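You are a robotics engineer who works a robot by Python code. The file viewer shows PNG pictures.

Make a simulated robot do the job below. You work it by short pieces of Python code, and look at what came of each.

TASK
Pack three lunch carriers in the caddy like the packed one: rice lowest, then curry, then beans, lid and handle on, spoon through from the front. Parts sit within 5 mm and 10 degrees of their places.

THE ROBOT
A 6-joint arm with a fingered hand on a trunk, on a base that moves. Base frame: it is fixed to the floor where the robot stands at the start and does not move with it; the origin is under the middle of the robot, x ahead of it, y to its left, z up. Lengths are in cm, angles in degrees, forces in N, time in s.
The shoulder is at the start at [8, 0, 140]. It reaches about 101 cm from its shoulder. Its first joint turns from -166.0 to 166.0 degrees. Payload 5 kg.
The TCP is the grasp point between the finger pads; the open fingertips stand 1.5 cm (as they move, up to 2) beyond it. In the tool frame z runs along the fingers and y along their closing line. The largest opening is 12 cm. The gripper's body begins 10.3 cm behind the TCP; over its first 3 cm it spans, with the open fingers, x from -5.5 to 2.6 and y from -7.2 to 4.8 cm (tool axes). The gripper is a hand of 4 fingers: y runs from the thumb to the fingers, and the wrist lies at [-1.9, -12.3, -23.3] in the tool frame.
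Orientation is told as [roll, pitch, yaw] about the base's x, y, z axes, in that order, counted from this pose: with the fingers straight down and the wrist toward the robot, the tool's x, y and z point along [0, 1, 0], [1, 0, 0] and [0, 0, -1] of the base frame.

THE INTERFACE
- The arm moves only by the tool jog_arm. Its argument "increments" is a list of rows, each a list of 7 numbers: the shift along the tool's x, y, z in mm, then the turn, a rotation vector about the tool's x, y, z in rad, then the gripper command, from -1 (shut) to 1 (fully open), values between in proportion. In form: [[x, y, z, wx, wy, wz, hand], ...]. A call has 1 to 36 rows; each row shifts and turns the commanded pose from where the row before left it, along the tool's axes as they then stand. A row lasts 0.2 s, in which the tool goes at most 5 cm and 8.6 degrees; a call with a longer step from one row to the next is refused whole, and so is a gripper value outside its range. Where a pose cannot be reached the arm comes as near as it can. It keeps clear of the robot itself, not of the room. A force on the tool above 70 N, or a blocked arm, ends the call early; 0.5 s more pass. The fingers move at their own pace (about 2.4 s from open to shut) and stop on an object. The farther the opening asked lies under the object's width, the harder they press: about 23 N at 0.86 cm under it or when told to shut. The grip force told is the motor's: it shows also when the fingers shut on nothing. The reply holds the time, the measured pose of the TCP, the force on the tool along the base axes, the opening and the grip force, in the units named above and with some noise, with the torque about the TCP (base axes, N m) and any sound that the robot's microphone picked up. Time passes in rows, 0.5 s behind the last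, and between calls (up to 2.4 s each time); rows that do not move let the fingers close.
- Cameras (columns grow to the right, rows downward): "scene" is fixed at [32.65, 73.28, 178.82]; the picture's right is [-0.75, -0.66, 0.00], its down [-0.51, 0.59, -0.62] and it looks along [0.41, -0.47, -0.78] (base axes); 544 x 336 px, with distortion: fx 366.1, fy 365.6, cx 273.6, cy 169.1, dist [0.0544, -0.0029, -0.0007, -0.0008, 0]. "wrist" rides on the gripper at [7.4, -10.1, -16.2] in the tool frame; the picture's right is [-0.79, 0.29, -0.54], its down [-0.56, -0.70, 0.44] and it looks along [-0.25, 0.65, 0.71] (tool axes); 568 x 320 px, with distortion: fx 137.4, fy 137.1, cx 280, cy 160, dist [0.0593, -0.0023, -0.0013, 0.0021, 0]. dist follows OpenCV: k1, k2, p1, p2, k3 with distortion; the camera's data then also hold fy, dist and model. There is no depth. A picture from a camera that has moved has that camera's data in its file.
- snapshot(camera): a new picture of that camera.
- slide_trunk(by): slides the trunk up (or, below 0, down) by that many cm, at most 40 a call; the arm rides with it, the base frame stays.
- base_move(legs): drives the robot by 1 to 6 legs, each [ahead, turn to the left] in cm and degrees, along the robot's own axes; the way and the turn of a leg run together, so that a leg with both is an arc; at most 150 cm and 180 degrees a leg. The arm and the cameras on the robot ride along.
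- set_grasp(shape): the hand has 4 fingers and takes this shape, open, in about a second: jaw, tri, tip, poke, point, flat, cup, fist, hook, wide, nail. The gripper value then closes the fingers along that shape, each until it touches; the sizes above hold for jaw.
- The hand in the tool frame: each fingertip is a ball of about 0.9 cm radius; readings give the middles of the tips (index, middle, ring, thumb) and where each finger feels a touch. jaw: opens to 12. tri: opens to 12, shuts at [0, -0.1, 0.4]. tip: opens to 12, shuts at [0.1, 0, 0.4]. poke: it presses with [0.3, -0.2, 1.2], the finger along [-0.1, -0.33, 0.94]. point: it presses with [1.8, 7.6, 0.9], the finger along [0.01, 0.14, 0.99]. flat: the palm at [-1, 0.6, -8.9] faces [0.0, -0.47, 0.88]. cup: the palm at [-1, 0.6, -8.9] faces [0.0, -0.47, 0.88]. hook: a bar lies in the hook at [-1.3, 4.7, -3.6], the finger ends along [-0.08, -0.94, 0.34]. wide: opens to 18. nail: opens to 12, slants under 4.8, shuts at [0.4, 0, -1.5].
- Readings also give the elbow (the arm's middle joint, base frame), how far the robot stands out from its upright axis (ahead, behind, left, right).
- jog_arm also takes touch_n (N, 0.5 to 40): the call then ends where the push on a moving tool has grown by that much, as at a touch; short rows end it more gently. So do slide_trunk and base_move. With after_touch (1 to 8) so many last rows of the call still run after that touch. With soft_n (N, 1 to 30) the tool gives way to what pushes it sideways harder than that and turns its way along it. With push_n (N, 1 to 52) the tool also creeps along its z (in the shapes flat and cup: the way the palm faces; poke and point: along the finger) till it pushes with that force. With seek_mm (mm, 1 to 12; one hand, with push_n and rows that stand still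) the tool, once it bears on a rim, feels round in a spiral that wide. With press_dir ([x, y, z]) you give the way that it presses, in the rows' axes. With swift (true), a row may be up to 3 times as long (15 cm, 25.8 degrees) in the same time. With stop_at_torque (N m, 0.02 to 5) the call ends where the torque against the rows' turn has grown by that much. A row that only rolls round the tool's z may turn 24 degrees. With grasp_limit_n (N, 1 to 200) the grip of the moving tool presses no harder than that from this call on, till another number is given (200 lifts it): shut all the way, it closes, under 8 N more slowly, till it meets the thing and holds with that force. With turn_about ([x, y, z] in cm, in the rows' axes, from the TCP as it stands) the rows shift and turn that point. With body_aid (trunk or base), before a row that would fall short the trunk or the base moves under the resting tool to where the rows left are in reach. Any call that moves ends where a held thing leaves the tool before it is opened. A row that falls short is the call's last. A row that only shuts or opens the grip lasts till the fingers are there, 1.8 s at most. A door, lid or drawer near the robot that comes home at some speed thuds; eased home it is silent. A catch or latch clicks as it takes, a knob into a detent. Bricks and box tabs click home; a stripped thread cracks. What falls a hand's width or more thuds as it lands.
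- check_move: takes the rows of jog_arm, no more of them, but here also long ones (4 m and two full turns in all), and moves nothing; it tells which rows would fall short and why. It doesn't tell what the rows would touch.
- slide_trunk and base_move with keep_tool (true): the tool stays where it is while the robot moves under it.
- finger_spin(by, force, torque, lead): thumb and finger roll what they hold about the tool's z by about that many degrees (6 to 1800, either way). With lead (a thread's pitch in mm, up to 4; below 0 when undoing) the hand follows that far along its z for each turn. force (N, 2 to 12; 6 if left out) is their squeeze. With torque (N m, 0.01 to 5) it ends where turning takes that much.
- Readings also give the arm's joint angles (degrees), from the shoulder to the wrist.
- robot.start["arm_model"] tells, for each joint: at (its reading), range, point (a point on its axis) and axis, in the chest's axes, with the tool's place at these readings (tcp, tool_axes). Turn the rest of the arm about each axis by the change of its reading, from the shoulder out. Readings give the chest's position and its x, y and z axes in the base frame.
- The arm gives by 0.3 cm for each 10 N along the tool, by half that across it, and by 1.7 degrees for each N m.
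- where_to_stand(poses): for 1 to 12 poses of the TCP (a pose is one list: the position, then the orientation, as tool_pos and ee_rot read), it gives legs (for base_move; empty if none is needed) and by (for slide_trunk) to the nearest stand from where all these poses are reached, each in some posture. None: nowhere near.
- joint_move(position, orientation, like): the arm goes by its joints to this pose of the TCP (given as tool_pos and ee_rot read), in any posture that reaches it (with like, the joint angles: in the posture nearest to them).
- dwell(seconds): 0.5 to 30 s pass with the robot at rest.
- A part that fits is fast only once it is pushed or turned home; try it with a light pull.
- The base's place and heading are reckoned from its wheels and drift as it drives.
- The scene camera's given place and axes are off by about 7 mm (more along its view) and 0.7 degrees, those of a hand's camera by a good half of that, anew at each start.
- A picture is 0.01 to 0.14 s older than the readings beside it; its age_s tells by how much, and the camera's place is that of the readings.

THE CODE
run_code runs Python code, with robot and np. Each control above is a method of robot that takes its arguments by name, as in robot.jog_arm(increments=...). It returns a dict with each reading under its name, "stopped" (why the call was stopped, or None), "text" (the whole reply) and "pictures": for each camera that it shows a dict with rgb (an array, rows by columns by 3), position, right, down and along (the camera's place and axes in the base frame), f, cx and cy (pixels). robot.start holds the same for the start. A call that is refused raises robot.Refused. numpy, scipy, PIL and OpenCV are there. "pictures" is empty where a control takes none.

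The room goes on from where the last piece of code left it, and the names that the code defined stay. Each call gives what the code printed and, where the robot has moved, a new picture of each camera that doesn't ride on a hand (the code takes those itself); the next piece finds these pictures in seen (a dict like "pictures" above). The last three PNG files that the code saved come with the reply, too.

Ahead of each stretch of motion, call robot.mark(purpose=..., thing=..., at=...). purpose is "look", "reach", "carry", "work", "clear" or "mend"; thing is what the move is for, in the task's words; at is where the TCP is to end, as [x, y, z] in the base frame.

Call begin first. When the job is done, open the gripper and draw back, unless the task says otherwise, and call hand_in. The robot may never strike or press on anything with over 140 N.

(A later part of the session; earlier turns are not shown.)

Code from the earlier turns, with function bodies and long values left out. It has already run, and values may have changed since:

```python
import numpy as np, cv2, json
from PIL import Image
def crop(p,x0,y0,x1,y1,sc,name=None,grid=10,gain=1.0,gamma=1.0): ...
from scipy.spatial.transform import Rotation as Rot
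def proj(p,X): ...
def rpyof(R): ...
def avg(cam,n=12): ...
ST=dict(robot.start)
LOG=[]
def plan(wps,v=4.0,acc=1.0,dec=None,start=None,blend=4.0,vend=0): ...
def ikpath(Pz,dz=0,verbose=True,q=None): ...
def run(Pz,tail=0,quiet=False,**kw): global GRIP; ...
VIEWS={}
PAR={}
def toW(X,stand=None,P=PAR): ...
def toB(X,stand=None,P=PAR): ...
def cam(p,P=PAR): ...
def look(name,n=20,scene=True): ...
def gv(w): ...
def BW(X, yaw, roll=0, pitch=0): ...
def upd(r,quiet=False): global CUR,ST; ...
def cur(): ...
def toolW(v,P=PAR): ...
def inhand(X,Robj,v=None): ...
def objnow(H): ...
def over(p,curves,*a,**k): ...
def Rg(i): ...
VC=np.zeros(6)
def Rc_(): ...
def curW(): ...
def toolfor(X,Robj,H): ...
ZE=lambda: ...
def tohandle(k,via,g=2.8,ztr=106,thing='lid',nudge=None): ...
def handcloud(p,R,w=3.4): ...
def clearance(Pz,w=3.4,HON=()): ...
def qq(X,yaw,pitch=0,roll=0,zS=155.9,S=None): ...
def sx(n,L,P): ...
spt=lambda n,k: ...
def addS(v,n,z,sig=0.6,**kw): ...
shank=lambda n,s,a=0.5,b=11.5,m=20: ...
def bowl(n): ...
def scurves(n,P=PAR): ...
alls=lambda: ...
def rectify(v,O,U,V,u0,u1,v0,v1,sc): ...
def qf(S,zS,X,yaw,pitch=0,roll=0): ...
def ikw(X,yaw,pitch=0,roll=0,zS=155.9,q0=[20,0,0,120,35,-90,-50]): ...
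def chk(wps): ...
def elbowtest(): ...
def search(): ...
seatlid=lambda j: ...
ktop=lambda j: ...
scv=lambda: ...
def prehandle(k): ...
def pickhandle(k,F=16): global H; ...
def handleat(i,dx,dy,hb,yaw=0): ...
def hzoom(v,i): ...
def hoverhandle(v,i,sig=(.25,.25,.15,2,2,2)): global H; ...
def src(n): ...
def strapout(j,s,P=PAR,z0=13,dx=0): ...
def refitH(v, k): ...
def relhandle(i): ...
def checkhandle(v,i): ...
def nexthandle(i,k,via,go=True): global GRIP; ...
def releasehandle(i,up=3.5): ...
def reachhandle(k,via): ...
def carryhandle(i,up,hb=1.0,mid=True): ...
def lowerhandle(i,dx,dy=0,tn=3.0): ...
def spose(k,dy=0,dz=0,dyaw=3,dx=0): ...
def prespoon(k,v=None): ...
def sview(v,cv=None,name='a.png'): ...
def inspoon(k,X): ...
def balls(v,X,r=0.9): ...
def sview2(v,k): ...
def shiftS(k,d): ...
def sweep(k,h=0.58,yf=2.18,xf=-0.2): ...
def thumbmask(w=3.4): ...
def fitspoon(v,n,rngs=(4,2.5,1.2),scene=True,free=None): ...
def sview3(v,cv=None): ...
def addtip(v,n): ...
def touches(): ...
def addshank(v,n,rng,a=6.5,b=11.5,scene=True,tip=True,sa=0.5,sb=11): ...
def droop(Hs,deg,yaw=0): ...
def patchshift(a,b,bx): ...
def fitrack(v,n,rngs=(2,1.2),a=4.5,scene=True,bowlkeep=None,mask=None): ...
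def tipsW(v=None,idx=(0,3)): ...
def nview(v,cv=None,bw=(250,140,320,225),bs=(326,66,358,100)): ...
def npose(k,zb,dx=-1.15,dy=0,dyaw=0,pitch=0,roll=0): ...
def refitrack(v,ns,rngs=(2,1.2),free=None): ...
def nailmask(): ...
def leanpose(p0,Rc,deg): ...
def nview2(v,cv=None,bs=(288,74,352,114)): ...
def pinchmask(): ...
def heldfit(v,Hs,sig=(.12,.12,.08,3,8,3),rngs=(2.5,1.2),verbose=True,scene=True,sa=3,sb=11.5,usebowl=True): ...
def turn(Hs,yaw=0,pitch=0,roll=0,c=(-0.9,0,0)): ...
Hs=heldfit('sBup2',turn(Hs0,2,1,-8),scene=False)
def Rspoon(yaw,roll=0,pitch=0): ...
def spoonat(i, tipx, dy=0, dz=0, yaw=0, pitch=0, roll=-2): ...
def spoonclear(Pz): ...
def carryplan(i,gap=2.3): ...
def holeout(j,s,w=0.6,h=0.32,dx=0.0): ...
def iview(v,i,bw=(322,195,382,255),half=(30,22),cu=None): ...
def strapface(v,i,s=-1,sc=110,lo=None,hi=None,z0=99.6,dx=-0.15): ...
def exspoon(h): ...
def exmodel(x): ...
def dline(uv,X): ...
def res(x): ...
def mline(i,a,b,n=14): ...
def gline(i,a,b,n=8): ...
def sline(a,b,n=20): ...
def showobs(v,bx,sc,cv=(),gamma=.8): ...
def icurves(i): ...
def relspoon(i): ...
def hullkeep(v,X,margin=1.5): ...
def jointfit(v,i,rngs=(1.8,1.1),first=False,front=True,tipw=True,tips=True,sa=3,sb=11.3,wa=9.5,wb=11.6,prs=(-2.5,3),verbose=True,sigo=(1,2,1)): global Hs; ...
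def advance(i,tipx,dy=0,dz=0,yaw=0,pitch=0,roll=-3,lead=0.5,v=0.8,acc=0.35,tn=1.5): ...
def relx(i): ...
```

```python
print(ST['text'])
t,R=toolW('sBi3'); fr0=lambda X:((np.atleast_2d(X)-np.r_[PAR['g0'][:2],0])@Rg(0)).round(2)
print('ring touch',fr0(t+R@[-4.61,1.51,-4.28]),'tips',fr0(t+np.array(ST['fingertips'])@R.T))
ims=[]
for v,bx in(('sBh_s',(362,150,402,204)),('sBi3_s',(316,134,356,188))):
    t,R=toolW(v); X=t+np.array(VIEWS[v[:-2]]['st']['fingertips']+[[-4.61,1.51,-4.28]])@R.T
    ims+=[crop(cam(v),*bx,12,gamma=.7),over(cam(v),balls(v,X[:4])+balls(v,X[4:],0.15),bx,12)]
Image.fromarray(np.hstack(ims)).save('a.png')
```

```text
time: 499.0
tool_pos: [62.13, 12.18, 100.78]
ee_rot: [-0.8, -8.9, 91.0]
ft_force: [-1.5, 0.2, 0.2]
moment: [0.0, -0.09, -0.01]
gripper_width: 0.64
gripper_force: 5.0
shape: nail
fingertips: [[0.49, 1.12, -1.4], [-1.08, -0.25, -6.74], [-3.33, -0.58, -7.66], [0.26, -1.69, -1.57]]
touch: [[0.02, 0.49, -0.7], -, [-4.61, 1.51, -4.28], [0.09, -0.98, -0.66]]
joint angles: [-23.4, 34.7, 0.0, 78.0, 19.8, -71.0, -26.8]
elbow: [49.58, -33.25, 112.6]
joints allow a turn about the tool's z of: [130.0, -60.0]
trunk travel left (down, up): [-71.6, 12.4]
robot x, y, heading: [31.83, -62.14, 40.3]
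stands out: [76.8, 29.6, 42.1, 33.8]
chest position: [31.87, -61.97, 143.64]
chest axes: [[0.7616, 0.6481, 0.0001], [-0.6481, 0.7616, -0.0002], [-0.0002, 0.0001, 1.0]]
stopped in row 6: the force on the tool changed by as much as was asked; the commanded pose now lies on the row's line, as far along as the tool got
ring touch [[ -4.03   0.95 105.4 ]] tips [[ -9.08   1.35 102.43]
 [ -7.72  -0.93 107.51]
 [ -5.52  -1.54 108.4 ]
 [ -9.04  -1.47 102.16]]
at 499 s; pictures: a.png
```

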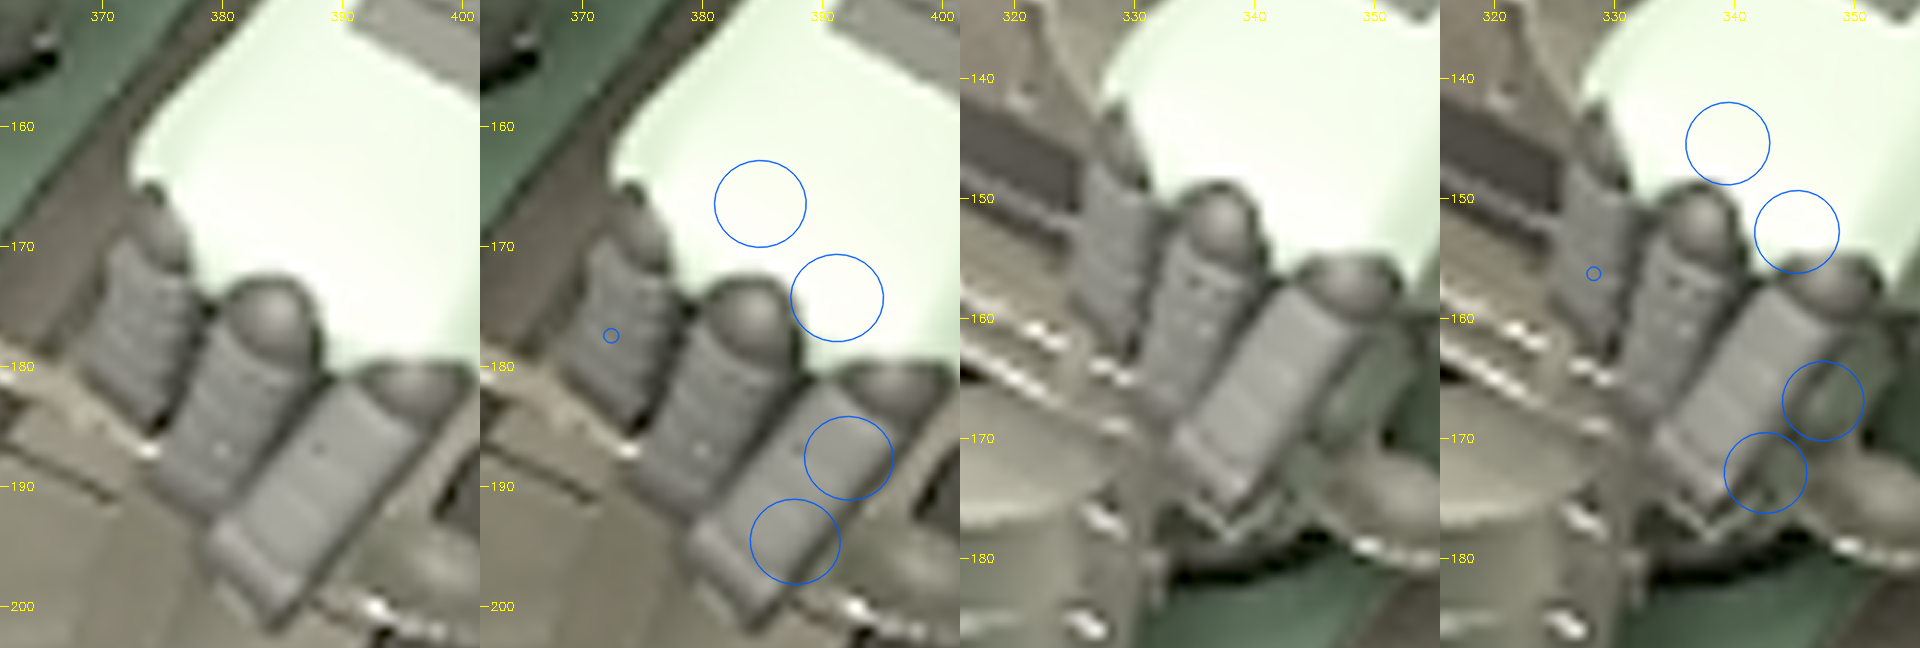

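```python
import inspect
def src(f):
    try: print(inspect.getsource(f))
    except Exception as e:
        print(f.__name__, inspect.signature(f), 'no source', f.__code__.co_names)
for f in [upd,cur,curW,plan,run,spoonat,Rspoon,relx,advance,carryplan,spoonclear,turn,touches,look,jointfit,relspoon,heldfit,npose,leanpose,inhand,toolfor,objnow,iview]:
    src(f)
print(Hs)
print(PAR['m0'],PAR['g0'])
```

```text
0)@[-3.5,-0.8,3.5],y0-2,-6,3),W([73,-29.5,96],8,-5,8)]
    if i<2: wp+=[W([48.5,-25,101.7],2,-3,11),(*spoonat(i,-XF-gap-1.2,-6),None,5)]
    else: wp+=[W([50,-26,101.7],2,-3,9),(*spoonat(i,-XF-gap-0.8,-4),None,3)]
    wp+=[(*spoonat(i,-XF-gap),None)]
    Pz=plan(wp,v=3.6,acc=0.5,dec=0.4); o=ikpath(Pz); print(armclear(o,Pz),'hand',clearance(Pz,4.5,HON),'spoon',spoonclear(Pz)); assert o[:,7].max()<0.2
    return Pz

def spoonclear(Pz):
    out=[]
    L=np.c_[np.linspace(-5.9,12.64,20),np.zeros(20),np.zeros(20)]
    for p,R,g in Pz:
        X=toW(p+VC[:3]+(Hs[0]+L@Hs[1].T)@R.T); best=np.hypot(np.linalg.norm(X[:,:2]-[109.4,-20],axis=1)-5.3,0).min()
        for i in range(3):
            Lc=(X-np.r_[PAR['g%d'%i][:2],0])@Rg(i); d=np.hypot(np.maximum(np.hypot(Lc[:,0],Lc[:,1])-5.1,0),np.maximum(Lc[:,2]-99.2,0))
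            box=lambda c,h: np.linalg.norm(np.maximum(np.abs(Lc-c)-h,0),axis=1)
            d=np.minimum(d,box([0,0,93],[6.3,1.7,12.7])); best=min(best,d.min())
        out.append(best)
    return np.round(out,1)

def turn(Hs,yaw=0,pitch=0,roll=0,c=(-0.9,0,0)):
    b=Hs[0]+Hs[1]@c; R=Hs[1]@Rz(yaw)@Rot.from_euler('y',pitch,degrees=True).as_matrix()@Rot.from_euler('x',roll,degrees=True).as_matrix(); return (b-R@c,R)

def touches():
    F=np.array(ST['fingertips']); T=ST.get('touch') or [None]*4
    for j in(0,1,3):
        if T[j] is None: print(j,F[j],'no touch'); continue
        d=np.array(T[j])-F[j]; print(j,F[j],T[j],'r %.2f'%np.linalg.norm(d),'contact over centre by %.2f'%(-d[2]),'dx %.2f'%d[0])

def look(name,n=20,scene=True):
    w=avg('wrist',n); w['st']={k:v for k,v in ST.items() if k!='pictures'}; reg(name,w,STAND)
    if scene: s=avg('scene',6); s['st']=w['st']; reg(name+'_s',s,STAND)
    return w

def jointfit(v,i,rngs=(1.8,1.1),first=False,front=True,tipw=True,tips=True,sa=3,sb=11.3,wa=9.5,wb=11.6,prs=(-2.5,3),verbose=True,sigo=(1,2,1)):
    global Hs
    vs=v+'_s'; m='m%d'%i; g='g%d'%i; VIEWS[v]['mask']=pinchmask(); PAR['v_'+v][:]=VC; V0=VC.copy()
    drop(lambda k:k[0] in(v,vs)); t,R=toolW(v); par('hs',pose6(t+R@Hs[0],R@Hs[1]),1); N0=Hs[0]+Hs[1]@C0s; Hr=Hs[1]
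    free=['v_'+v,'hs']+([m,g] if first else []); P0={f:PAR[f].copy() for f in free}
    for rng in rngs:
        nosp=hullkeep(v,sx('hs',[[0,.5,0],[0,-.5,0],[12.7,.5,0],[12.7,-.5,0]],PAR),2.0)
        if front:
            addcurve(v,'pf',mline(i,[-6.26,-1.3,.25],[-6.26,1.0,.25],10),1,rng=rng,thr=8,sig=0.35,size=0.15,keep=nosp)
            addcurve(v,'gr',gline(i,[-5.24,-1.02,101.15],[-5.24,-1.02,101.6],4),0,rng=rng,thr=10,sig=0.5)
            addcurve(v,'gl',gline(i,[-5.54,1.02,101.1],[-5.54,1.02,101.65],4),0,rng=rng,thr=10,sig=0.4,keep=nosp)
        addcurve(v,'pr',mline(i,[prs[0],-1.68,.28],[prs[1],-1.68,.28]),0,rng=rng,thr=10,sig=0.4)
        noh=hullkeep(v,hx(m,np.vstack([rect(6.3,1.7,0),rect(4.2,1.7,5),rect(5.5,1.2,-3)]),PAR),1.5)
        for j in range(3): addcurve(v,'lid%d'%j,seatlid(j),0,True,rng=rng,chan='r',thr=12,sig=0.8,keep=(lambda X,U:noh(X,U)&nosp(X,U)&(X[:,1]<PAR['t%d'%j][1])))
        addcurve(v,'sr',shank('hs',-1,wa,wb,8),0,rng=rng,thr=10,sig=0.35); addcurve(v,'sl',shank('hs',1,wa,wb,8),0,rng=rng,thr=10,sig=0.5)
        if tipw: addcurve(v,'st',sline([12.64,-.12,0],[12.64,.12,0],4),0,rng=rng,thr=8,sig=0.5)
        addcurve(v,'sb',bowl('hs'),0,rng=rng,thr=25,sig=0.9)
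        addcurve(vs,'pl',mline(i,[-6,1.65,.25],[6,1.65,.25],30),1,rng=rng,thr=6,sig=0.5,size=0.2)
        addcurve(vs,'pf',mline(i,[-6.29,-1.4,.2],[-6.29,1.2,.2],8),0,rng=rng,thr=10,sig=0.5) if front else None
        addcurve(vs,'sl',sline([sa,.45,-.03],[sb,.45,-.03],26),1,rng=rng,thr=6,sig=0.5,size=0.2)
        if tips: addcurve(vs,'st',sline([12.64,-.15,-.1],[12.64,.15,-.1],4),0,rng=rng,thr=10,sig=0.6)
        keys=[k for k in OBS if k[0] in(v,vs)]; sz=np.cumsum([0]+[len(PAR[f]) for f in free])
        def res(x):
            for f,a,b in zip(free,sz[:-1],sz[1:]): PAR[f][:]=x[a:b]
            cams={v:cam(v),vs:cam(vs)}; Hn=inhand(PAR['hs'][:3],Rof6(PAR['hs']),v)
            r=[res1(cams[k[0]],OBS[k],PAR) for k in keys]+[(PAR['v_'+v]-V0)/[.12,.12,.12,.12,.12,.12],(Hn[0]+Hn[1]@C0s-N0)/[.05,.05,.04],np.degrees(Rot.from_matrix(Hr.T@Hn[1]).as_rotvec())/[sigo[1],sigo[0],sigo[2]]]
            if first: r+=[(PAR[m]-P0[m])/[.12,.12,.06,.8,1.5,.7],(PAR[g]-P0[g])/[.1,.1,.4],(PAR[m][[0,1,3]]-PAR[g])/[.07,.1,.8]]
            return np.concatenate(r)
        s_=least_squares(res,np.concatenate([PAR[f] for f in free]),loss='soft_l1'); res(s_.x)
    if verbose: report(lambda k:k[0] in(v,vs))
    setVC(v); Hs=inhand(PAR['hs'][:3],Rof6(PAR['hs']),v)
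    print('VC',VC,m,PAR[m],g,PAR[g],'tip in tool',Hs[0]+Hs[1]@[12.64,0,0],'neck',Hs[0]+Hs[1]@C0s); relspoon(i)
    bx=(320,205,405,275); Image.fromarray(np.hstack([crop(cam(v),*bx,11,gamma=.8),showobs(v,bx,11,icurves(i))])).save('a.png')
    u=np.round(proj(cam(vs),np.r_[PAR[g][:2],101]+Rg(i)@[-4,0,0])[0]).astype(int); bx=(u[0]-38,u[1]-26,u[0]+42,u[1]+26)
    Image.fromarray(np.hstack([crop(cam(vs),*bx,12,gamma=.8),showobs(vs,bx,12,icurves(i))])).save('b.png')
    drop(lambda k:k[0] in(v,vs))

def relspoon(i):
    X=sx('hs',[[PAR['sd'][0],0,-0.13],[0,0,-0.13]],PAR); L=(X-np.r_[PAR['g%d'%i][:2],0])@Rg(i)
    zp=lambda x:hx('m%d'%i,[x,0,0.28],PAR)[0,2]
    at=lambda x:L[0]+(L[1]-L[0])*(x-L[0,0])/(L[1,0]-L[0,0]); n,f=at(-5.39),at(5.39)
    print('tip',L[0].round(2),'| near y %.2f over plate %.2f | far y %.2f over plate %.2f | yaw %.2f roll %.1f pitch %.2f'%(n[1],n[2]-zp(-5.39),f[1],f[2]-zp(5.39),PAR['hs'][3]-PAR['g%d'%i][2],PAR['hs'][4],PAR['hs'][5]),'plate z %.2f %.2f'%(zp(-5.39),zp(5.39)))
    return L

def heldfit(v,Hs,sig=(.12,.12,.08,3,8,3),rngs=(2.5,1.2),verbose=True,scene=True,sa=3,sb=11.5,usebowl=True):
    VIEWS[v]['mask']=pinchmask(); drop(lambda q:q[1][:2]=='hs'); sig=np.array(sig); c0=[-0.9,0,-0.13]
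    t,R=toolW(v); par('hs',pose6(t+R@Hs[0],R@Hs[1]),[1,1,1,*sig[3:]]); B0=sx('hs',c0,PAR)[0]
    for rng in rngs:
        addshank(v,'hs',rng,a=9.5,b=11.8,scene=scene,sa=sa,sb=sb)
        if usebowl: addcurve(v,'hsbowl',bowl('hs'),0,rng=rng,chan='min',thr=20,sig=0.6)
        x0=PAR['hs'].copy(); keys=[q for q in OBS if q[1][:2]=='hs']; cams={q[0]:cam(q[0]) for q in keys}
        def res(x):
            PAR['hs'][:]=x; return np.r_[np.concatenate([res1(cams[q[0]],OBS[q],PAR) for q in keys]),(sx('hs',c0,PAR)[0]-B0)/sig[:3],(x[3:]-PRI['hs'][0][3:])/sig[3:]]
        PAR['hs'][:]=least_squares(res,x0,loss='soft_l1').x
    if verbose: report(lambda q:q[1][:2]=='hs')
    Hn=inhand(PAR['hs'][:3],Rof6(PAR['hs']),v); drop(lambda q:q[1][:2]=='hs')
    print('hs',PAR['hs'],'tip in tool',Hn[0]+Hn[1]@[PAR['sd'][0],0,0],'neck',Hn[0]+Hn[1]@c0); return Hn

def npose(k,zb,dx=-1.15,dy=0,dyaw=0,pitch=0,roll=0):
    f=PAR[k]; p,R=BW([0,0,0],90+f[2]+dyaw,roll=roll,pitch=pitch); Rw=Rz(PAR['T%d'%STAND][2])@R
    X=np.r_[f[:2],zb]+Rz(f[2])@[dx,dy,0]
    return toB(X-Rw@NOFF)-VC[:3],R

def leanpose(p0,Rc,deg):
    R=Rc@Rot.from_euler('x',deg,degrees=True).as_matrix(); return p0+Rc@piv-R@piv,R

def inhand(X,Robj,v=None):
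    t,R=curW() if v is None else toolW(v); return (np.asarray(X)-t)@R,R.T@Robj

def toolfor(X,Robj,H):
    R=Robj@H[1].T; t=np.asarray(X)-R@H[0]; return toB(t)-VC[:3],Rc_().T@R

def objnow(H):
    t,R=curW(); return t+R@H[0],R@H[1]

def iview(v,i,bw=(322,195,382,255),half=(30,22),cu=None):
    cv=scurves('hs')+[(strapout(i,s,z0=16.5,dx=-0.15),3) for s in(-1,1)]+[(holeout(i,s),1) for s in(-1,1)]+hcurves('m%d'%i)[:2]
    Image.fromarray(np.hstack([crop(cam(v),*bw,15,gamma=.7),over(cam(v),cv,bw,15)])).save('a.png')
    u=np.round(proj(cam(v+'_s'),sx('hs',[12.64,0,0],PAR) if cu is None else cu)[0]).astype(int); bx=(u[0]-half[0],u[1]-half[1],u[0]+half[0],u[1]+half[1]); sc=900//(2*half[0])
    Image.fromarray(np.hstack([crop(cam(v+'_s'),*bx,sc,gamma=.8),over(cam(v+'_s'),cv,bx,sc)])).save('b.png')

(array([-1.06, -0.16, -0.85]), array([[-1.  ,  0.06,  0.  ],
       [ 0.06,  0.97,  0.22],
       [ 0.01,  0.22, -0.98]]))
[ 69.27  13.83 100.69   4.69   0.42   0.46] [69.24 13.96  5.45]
at 499 s; pictures: none, as the robot has not moved
```

```python
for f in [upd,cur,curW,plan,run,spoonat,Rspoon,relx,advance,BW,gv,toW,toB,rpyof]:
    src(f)
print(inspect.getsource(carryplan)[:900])
print(ST['text'])
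s=avg('scene',8); w=avg('wrist',10)
Image.fromarray(s['rgb'].astype(np.uint8)).resize((1632,1008),Image.BICUBIC).save('a.png')
Image.fromarray(w['rgb'].astype(np.uint8)).resize((1704,960),Image.BICUBIC).save('b.png')
```

```text
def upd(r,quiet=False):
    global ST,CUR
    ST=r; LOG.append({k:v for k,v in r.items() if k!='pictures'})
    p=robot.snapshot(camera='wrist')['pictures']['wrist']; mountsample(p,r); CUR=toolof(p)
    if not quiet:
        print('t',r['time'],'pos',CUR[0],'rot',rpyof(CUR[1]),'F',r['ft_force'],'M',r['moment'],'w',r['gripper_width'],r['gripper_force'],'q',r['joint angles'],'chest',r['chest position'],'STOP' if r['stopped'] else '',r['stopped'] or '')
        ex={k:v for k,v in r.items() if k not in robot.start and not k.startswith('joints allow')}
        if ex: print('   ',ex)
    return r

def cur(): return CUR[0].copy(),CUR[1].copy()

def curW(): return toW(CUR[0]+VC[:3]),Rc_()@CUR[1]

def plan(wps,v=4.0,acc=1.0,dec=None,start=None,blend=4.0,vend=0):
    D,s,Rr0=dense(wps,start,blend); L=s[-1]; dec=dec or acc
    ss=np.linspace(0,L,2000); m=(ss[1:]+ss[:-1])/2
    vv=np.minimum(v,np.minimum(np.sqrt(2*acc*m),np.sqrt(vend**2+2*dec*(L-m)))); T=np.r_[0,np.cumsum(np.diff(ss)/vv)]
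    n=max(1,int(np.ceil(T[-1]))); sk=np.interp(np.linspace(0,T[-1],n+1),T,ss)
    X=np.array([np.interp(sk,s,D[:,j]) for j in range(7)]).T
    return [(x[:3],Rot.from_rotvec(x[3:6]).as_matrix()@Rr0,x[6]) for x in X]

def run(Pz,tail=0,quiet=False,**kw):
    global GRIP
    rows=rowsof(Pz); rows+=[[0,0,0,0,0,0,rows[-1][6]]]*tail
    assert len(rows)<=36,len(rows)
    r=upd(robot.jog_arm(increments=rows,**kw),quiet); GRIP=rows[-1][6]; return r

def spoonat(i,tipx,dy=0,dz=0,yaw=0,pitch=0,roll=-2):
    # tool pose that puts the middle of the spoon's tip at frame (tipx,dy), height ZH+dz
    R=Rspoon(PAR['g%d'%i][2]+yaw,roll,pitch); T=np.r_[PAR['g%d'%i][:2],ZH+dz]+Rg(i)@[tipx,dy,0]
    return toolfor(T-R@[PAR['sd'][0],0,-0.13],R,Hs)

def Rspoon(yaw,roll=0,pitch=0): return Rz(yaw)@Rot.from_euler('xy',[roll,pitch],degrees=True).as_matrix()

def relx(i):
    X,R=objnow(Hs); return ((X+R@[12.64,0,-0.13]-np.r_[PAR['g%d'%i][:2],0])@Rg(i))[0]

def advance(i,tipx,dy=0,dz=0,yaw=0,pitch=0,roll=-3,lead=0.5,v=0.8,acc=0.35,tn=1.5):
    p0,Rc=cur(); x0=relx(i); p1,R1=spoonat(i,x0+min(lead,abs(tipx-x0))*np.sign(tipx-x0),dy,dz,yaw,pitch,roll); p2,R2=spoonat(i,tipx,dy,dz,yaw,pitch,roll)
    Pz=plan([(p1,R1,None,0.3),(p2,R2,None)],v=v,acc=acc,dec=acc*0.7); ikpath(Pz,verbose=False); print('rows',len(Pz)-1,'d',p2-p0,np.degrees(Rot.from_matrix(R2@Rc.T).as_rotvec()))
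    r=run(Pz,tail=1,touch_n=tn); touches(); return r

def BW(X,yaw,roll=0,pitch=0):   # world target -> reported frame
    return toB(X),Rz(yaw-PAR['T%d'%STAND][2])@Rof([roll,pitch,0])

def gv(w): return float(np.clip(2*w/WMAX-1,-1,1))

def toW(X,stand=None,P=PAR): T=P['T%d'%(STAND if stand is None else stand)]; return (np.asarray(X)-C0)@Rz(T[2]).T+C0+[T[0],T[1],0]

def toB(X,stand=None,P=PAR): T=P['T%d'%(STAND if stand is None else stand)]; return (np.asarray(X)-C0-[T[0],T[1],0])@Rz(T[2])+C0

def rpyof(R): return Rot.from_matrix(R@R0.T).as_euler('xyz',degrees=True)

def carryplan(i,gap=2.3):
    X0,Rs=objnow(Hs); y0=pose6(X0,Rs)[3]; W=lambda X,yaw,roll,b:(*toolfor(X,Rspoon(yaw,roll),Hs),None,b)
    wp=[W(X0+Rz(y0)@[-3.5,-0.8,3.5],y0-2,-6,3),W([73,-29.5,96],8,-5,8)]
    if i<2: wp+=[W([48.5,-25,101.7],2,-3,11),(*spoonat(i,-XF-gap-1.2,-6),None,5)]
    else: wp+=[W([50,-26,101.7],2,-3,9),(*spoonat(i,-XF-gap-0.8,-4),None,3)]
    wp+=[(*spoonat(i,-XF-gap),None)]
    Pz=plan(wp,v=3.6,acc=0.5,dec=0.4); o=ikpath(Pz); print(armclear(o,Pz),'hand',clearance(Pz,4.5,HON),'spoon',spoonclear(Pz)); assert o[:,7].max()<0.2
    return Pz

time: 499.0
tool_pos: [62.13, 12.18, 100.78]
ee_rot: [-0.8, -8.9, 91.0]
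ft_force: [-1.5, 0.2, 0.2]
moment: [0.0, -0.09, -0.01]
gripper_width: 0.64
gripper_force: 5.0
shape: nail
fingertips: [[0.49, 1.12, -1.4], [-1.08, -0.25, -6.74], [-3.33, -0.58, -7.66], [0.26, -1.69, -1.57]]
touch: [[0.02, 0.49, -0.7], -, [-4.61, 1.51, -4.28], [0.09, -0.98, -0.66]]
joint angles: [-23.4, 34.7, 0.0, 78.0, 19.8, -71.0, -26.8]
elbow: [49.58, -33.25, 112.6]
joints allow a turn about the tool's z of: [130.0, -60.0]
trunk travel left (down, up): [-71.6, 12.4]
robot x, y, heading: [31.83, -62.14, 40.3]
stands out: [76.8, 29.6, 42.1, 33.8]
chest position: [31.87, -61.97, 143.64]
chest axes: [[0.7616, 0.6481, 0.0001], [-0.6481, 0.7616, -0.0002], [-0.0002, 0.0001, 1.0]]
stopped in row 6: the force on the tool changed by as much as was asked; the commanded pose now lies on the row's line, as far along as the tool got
at 499 s; pictures: a.png, b.png
```

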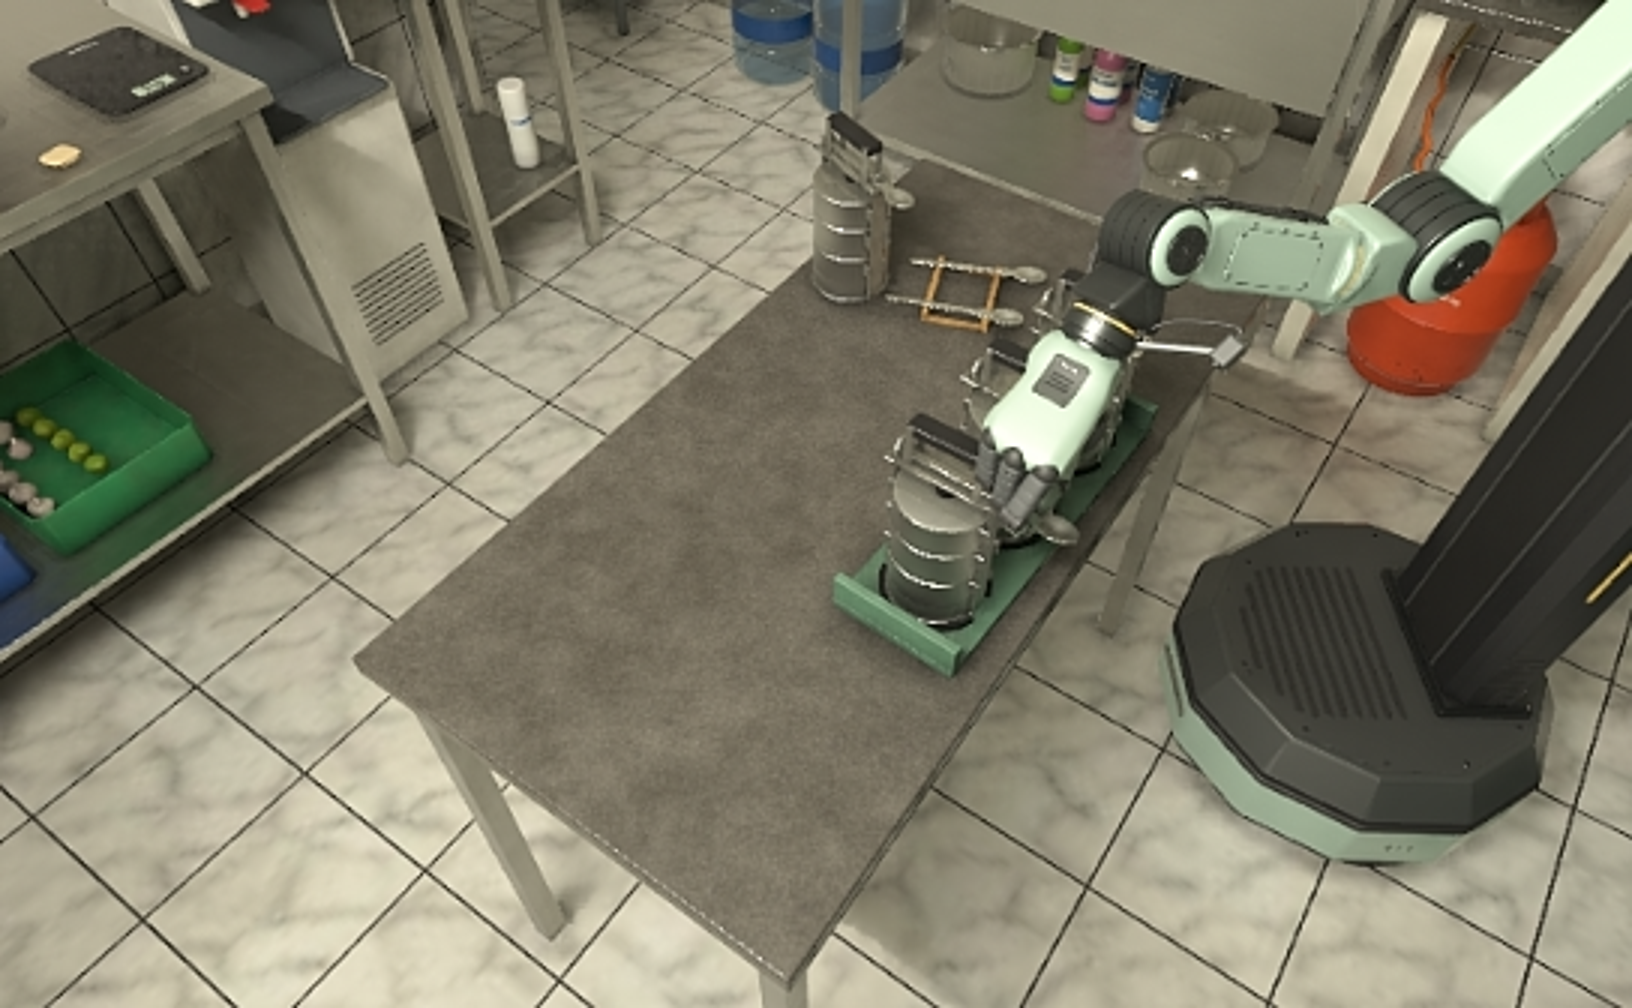

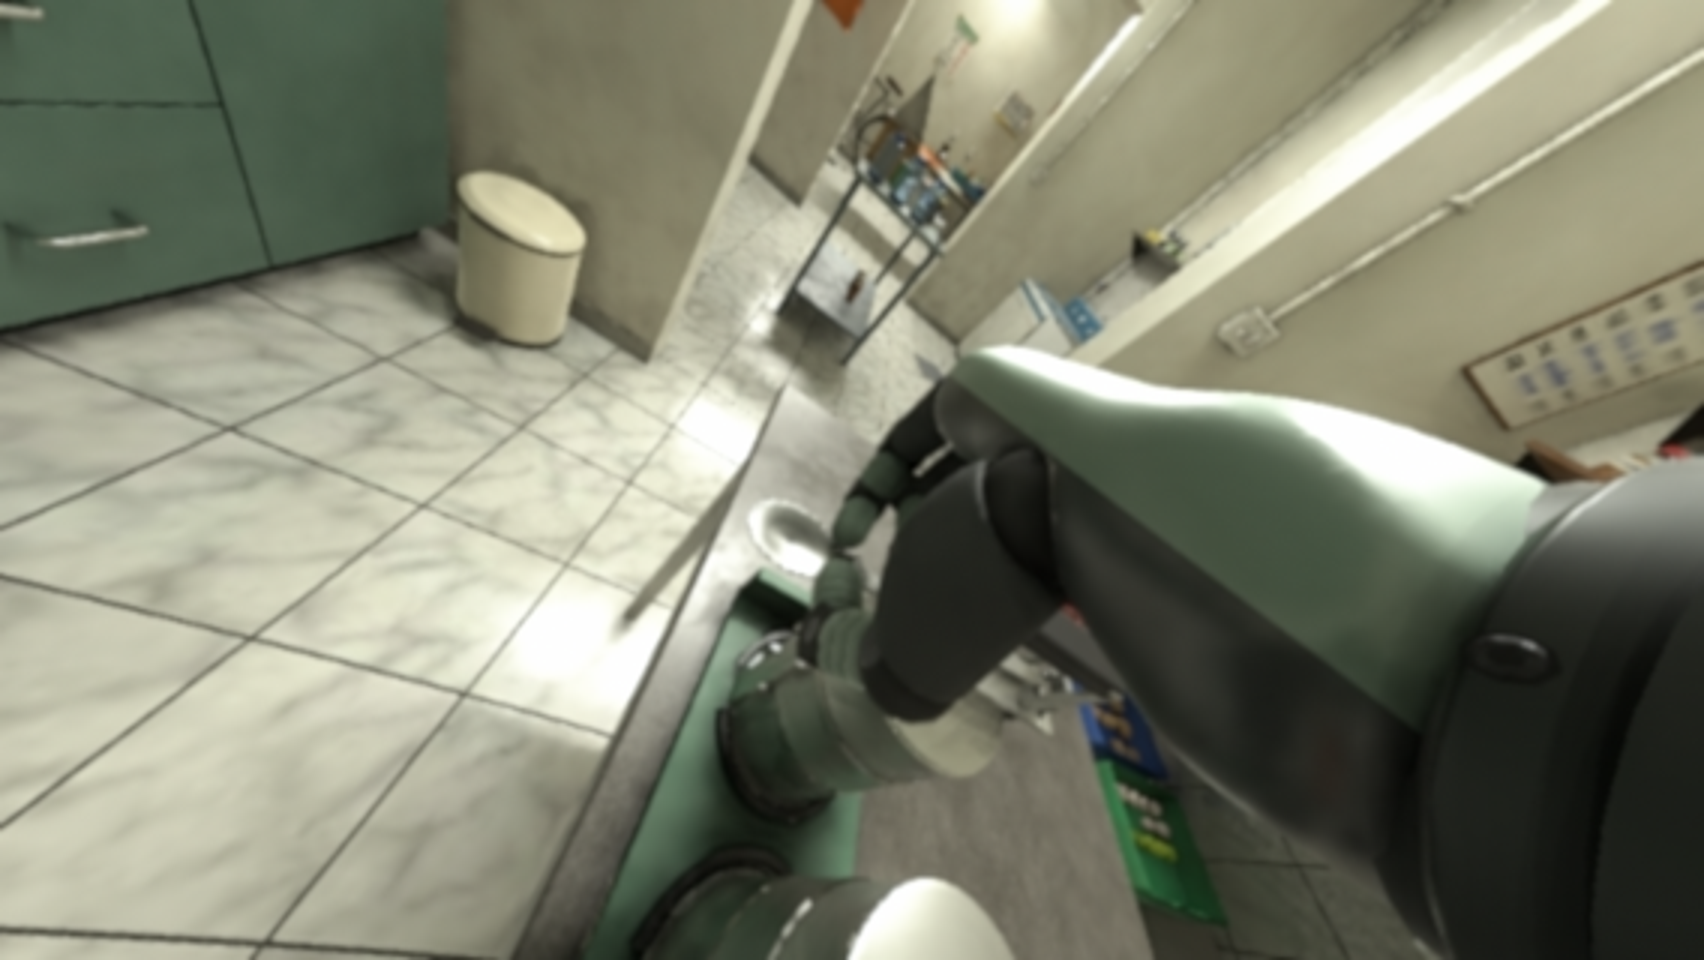

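```python
t,R=curW(); PIN=np.array([0.05,-0.24,-0.70]); 
def fr(X,i): return (np.asarray(X)-np.r_[PAR['g%d'%i][:2],0])@Rg(i)
print('pinch',fr(t+R@PIN,0),'tip',fr(t+R@(Hs[0]+Hs[1]@[12.64,0,-0.13]),0),'VC',VC)
for L in LOG[-8:]: print(L['time'],L['ft_force'],L['moment'],L['gripper_width'],L['fingertips'],L.get('touch'))
def tiltpose(deg,d=(0,0,0),i=0,axis=None):
    p0,Rc=cur(); a=np.array([0.03,0.99,0.11]) if axis is None else np.array(axis); a/=np.linalg.norm(a)
    R1=Rc@Rot.from_rotvec(-np.radians(deg)*a).as_matrix()
    return p0+Rc@PIN-R1@PIN+Rc_().T@Rg(i)@np.array(d,float),R1
for dg in(8,16,24,30):
    p1,R1=tiltpose(dg); print(dg,p1,rpyof(R1),'ring',fr(toW(p1+VC[:3]+R1@[-4.61,1.51,-4.28]),0))
Pz=[(*tiltpose(dg),-1) for dg in range(0,32,4)]
o=ikpath(Pz); print(o.round(1))
v='sBi3'
bx=(250,150,400,260); Image.fromarray(crop(cam(v),*bx,10,gamma=.7)).save('a.png')
u=np.round(proj(cam(v+'_s'),np.r_[PAR['g0'][:2],102]+Rg(0)@[-3,0,0])[0]).astype(int); bx=(u[0]-42,u[1]-32,u[0]+42,u[1]+28)
Image.fromarray(crop(cam(v+'_s'),*bx,16,gamma=.7)).save('b.png')
```

```text
pinch [ -8.71   0.08 101.53] tip [  5.04  -0.05 101.75] VC [-0.11  0.04  0.14  0.05  0.01  0.36]
477.3 [-1.0, 0.2, 3.8] [-0.03, 0.02, 0.01] 0.75 [[0.49, 1.12, -1.4], [-1.22, -0.59, -6.43], [-3.26, -0.79, -7.17], [0.26, -1.69, -1.57]] [[0.24, 0.62, -0.71], None, None, [-0.23, -1.08, -0.68]]
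478.7 [-0.3, 0.9, -0.2] [-0.03, 0.0, -0.01] 0.65 [[0.49, 1.12, -1.4], [-1.08, -0.25, -6.74], [-3.33, -0.58, -7.66], [0.26, -1.69, -1.57]] [[0.02, 0.39, -0.71], None, None, [-0.11, -0.99, -0.71]]
482.7 [0.9, 0.6, -0.9] [0.02, 0.03, -0.03] 0.65 [[0.49, 1.12, -1.4], [-1.08, -0.25, -6.74], [-3.33, -0.58, -7.66], [0.26, -1.69, -1.57]] [[-0.02, 0.41, -0.72], None, None, [-0.14, -0.97, -0.7]]
489.3 [0.0, 0.1, 0.0] [-0.01, 0.0, -0.01] 0.64 [[0.49, 1.12, -1.4], [-1.08, -0.25, -6.74], [-3.33, -0.58, -7.66], [0.26, -1.69, -1.57]] [[0.12, 0.56, -0.76], None, None, [0.07, -1.03, -0.68]]
490.7 [-0.1, -1.0, -0.6] [0.0, 0.0, 0.01] 0.64 [[0.49, 1.12, -1.4], [-1.08, -0.25, -6.74], [-3.33, -0.58, -7.66], [0.26, -1.69, -1.57]] [[0.14, 0.45, -0.73], None, None, [0.15, -0.99, -0.76]]
493.3 [0.1, 0.1, 0.1] [0.02, -0.01, 0.02] 0.64 [[0.49, 1.12, -1.4], [-1.08, -0.25, -6.74], [-3.33, -0.58, -7.66], [0.26, -1.69, -1.57]] [[0.07, 0.49, -0.7], None, None, [0.1, -0.93, -0.63]]
497.4 [-0.3, -0.1, 0.6] [0.01, 0.01, -0.01] 0.64 [[0.49, 1.12, -1.4], [-1.08, -0.25, -6.74], [-3.33, -0.58, -7.66], [0.26, -1.69, -1.57]] [[0.29, 0.48, -0.71], None, None, [0.09, -1.0, -0.7]]
499.0 [-1.5, 0.2, 0.2] [0.0, -0.09, -0.01] 0.64 [[0.49, 1.12, -1.4], [-1.08, -0.25, -6.74], [-3.33, -0.58, -7.66], [0.26, -1.69, -1.57]] [[0.02, 0.49, -0.7], None, [-4.61, 1.51, -4.28], [0.09, -0.98, -0.66]]
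8 [ 62.2   12.13 100.76] [-8.82 -9.01 91.91] ring [ -4.61   0.92 106.  ]
16 [ 62.29  12.13 100.79] [-16.91  -9.05  92.84] ring [ -5.26   0.93 106.53]
24 [ 62.37  12.13 100.83] [-25.01  -8.96  93.76] ring [ -5.99   0.94 106.95]
30 [ 62.43  12.13 100.86] [-31.07  -8.81  94.44] ring [ -6.56   0.95 107.21]
rows 7 ikerr 0.00 qmin [-33.  28.   0.  78.  -7. -71. -29.] qmax [-23.  35.   0.  86.  20. -61. -27.] dq 4.0 elbow zmin [ 45. -35. 110.]
[[-23.5  34.8   0.   77.9  19.7 -71.  -26.6   0.   49.6 -33.1 112.4]
 [-24.8  33.7   0.   79.7  16.  -70.  -27.    0.   48.8 -33.3 111.9]
 [-26.1  32.8   0.   81.4  12.3 -68.9 -27.4   0.   48.1 -33.6 111.5]
 [-27.4  31.8   0.   82.8   8.5 -67.7 -27.8   0.   47.3 -33.9 111.1]
 [-28.7  30.9   0.   83.9   4.7 -66.3 -28.1   0.   46.6 -34.2 110.7]
 [-30.1  29.9   0.   84.9   0.8 -64.8 -28.4   0.   45.9 -34.5 110.3]
 [-31.4  29.    0.   85.6  -3.1 -63.1 -28.6   0.   45.2 -34.8 109.9]
 [-32.7  28.2   0.   86.1  -7.2 -61.4 -28.6   0.   44.5 -35.1 109.6]]
at 499 s; pictures: a.png, b.png
```

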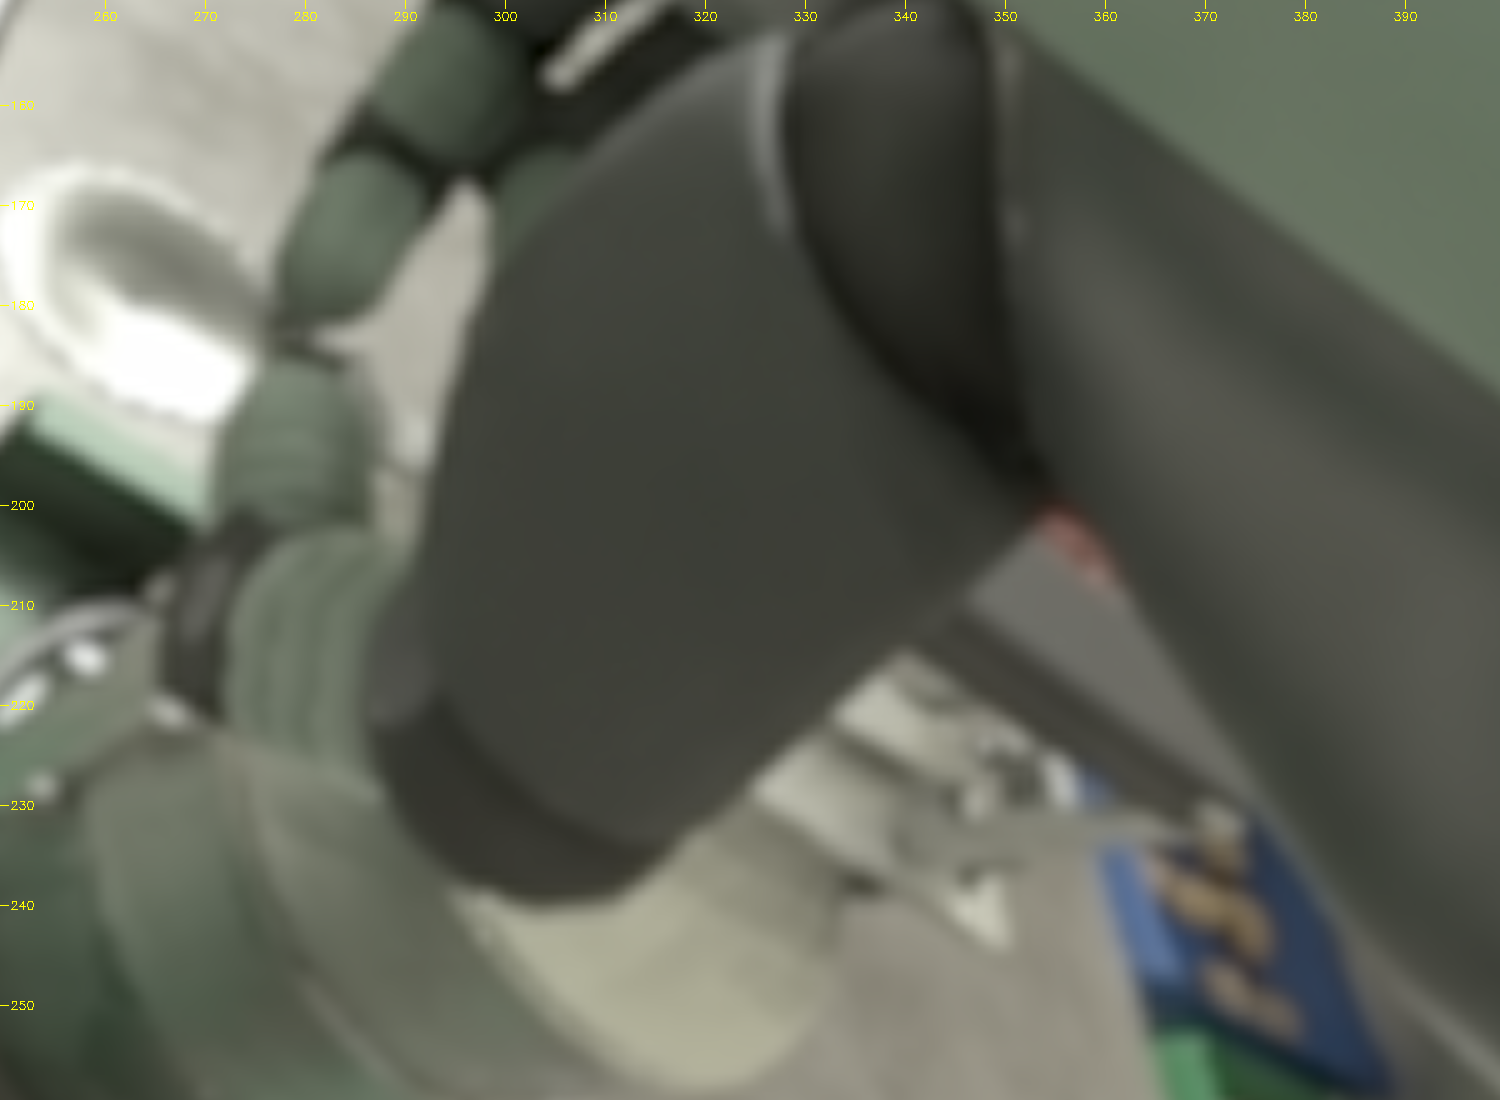

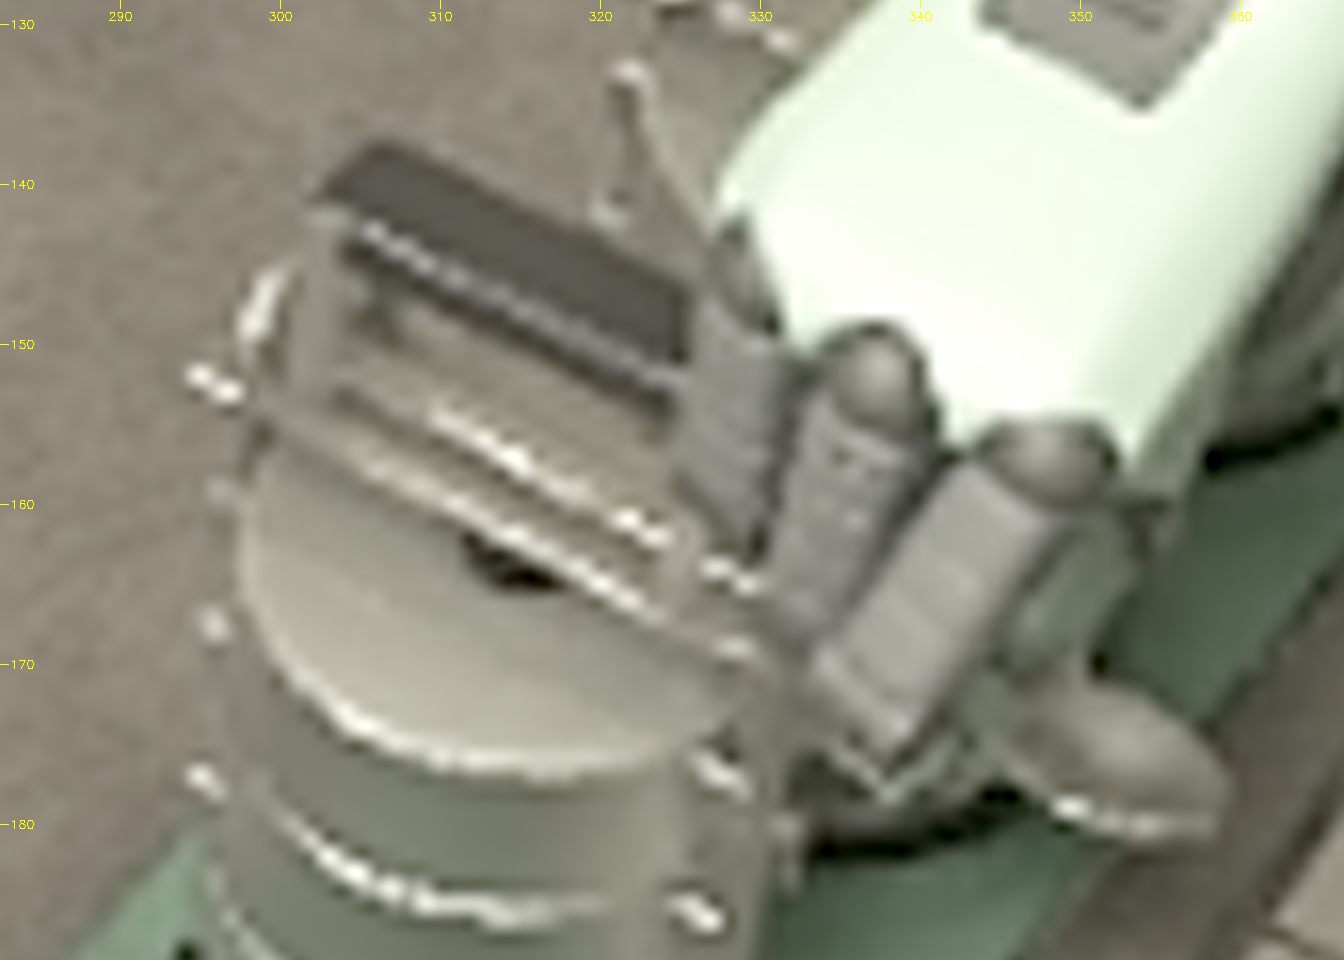

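```python
p1,R1=tiltpose(8,(-0.15,0,0))
robot.mark(purpose='mend',thing='spoon',at=[float(x) for x in p1])
p0,Rc=cur(); Pz=[(*tiltpose(dg,(-0.15*min(1,dg/4),0,0)),-1) for dg in(0,1.5,3.5,5.5,7,8)]
r=run(Pz,tail=3,touch_n=2.5); print(r['touch'],r['fingertips'])
w=look('sBi4',n=30); PAR['v_sBi4'][:]=VC
t,R=curW(); print('pinch',fr(t+R@PIN,0),'tip if rigid',fr(t+R@(Hs[0]+Hs[1]@[12.64,0,-0.13]),0))
v='sBi4'
bx=(240,150,400,260); Image.fromarray(np.vstack([crop(cam(q),*bx,7,gamma=.7) for q in('sBi3',v)])).save('a.png')
u=np.round(proj(cam(v+'_s'),np.r_[PAR['g0'][:2],102]+Rg(0)@[-3,0,0])[0]).astype(int); bx=(u[0]-42,u[1]-32,u[0]+42,u[1]+28)
Image.fromarray(np.vstack([crop(cam(q+'_s'),*bx,12,gamma=.7) for q in('sBi3',v)])).save('b.png')
```

```text
t 500.9 pos [ 62.02  12.09 100.76] rot [-8.54 -9.19 91.87] F [0.9, -0.1, 0.6] M [-0.02, 0.01, -0.02] w 0.61 3.1 q [-26.0, 32.4, 0.0, 81.9, 12.6, -69.0, -27.3] chest [31.88, -61.97, 143.64]  
    {'mean force': [0.11, 0.04, 0.19], 'touch': [[0.57, 0.38, -0.6], None, None, [0.48, -0.98, -0.71]]}
[[0.57, 0.38, -0.6], None, None, [0.48, -0.98, -0.71]] [[0.53, 1.02, -1.52], [-1.09, -0.41, -6.39], [-3.35, -0.63, -7.28], [0.27, -1.63, -1.66]]
pinch [ -8.89   0.06 101.54] tip if rigid [  4.7   -0.16 103.6 ]
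at 501 s; pictures: scene, a.png, b.png
```

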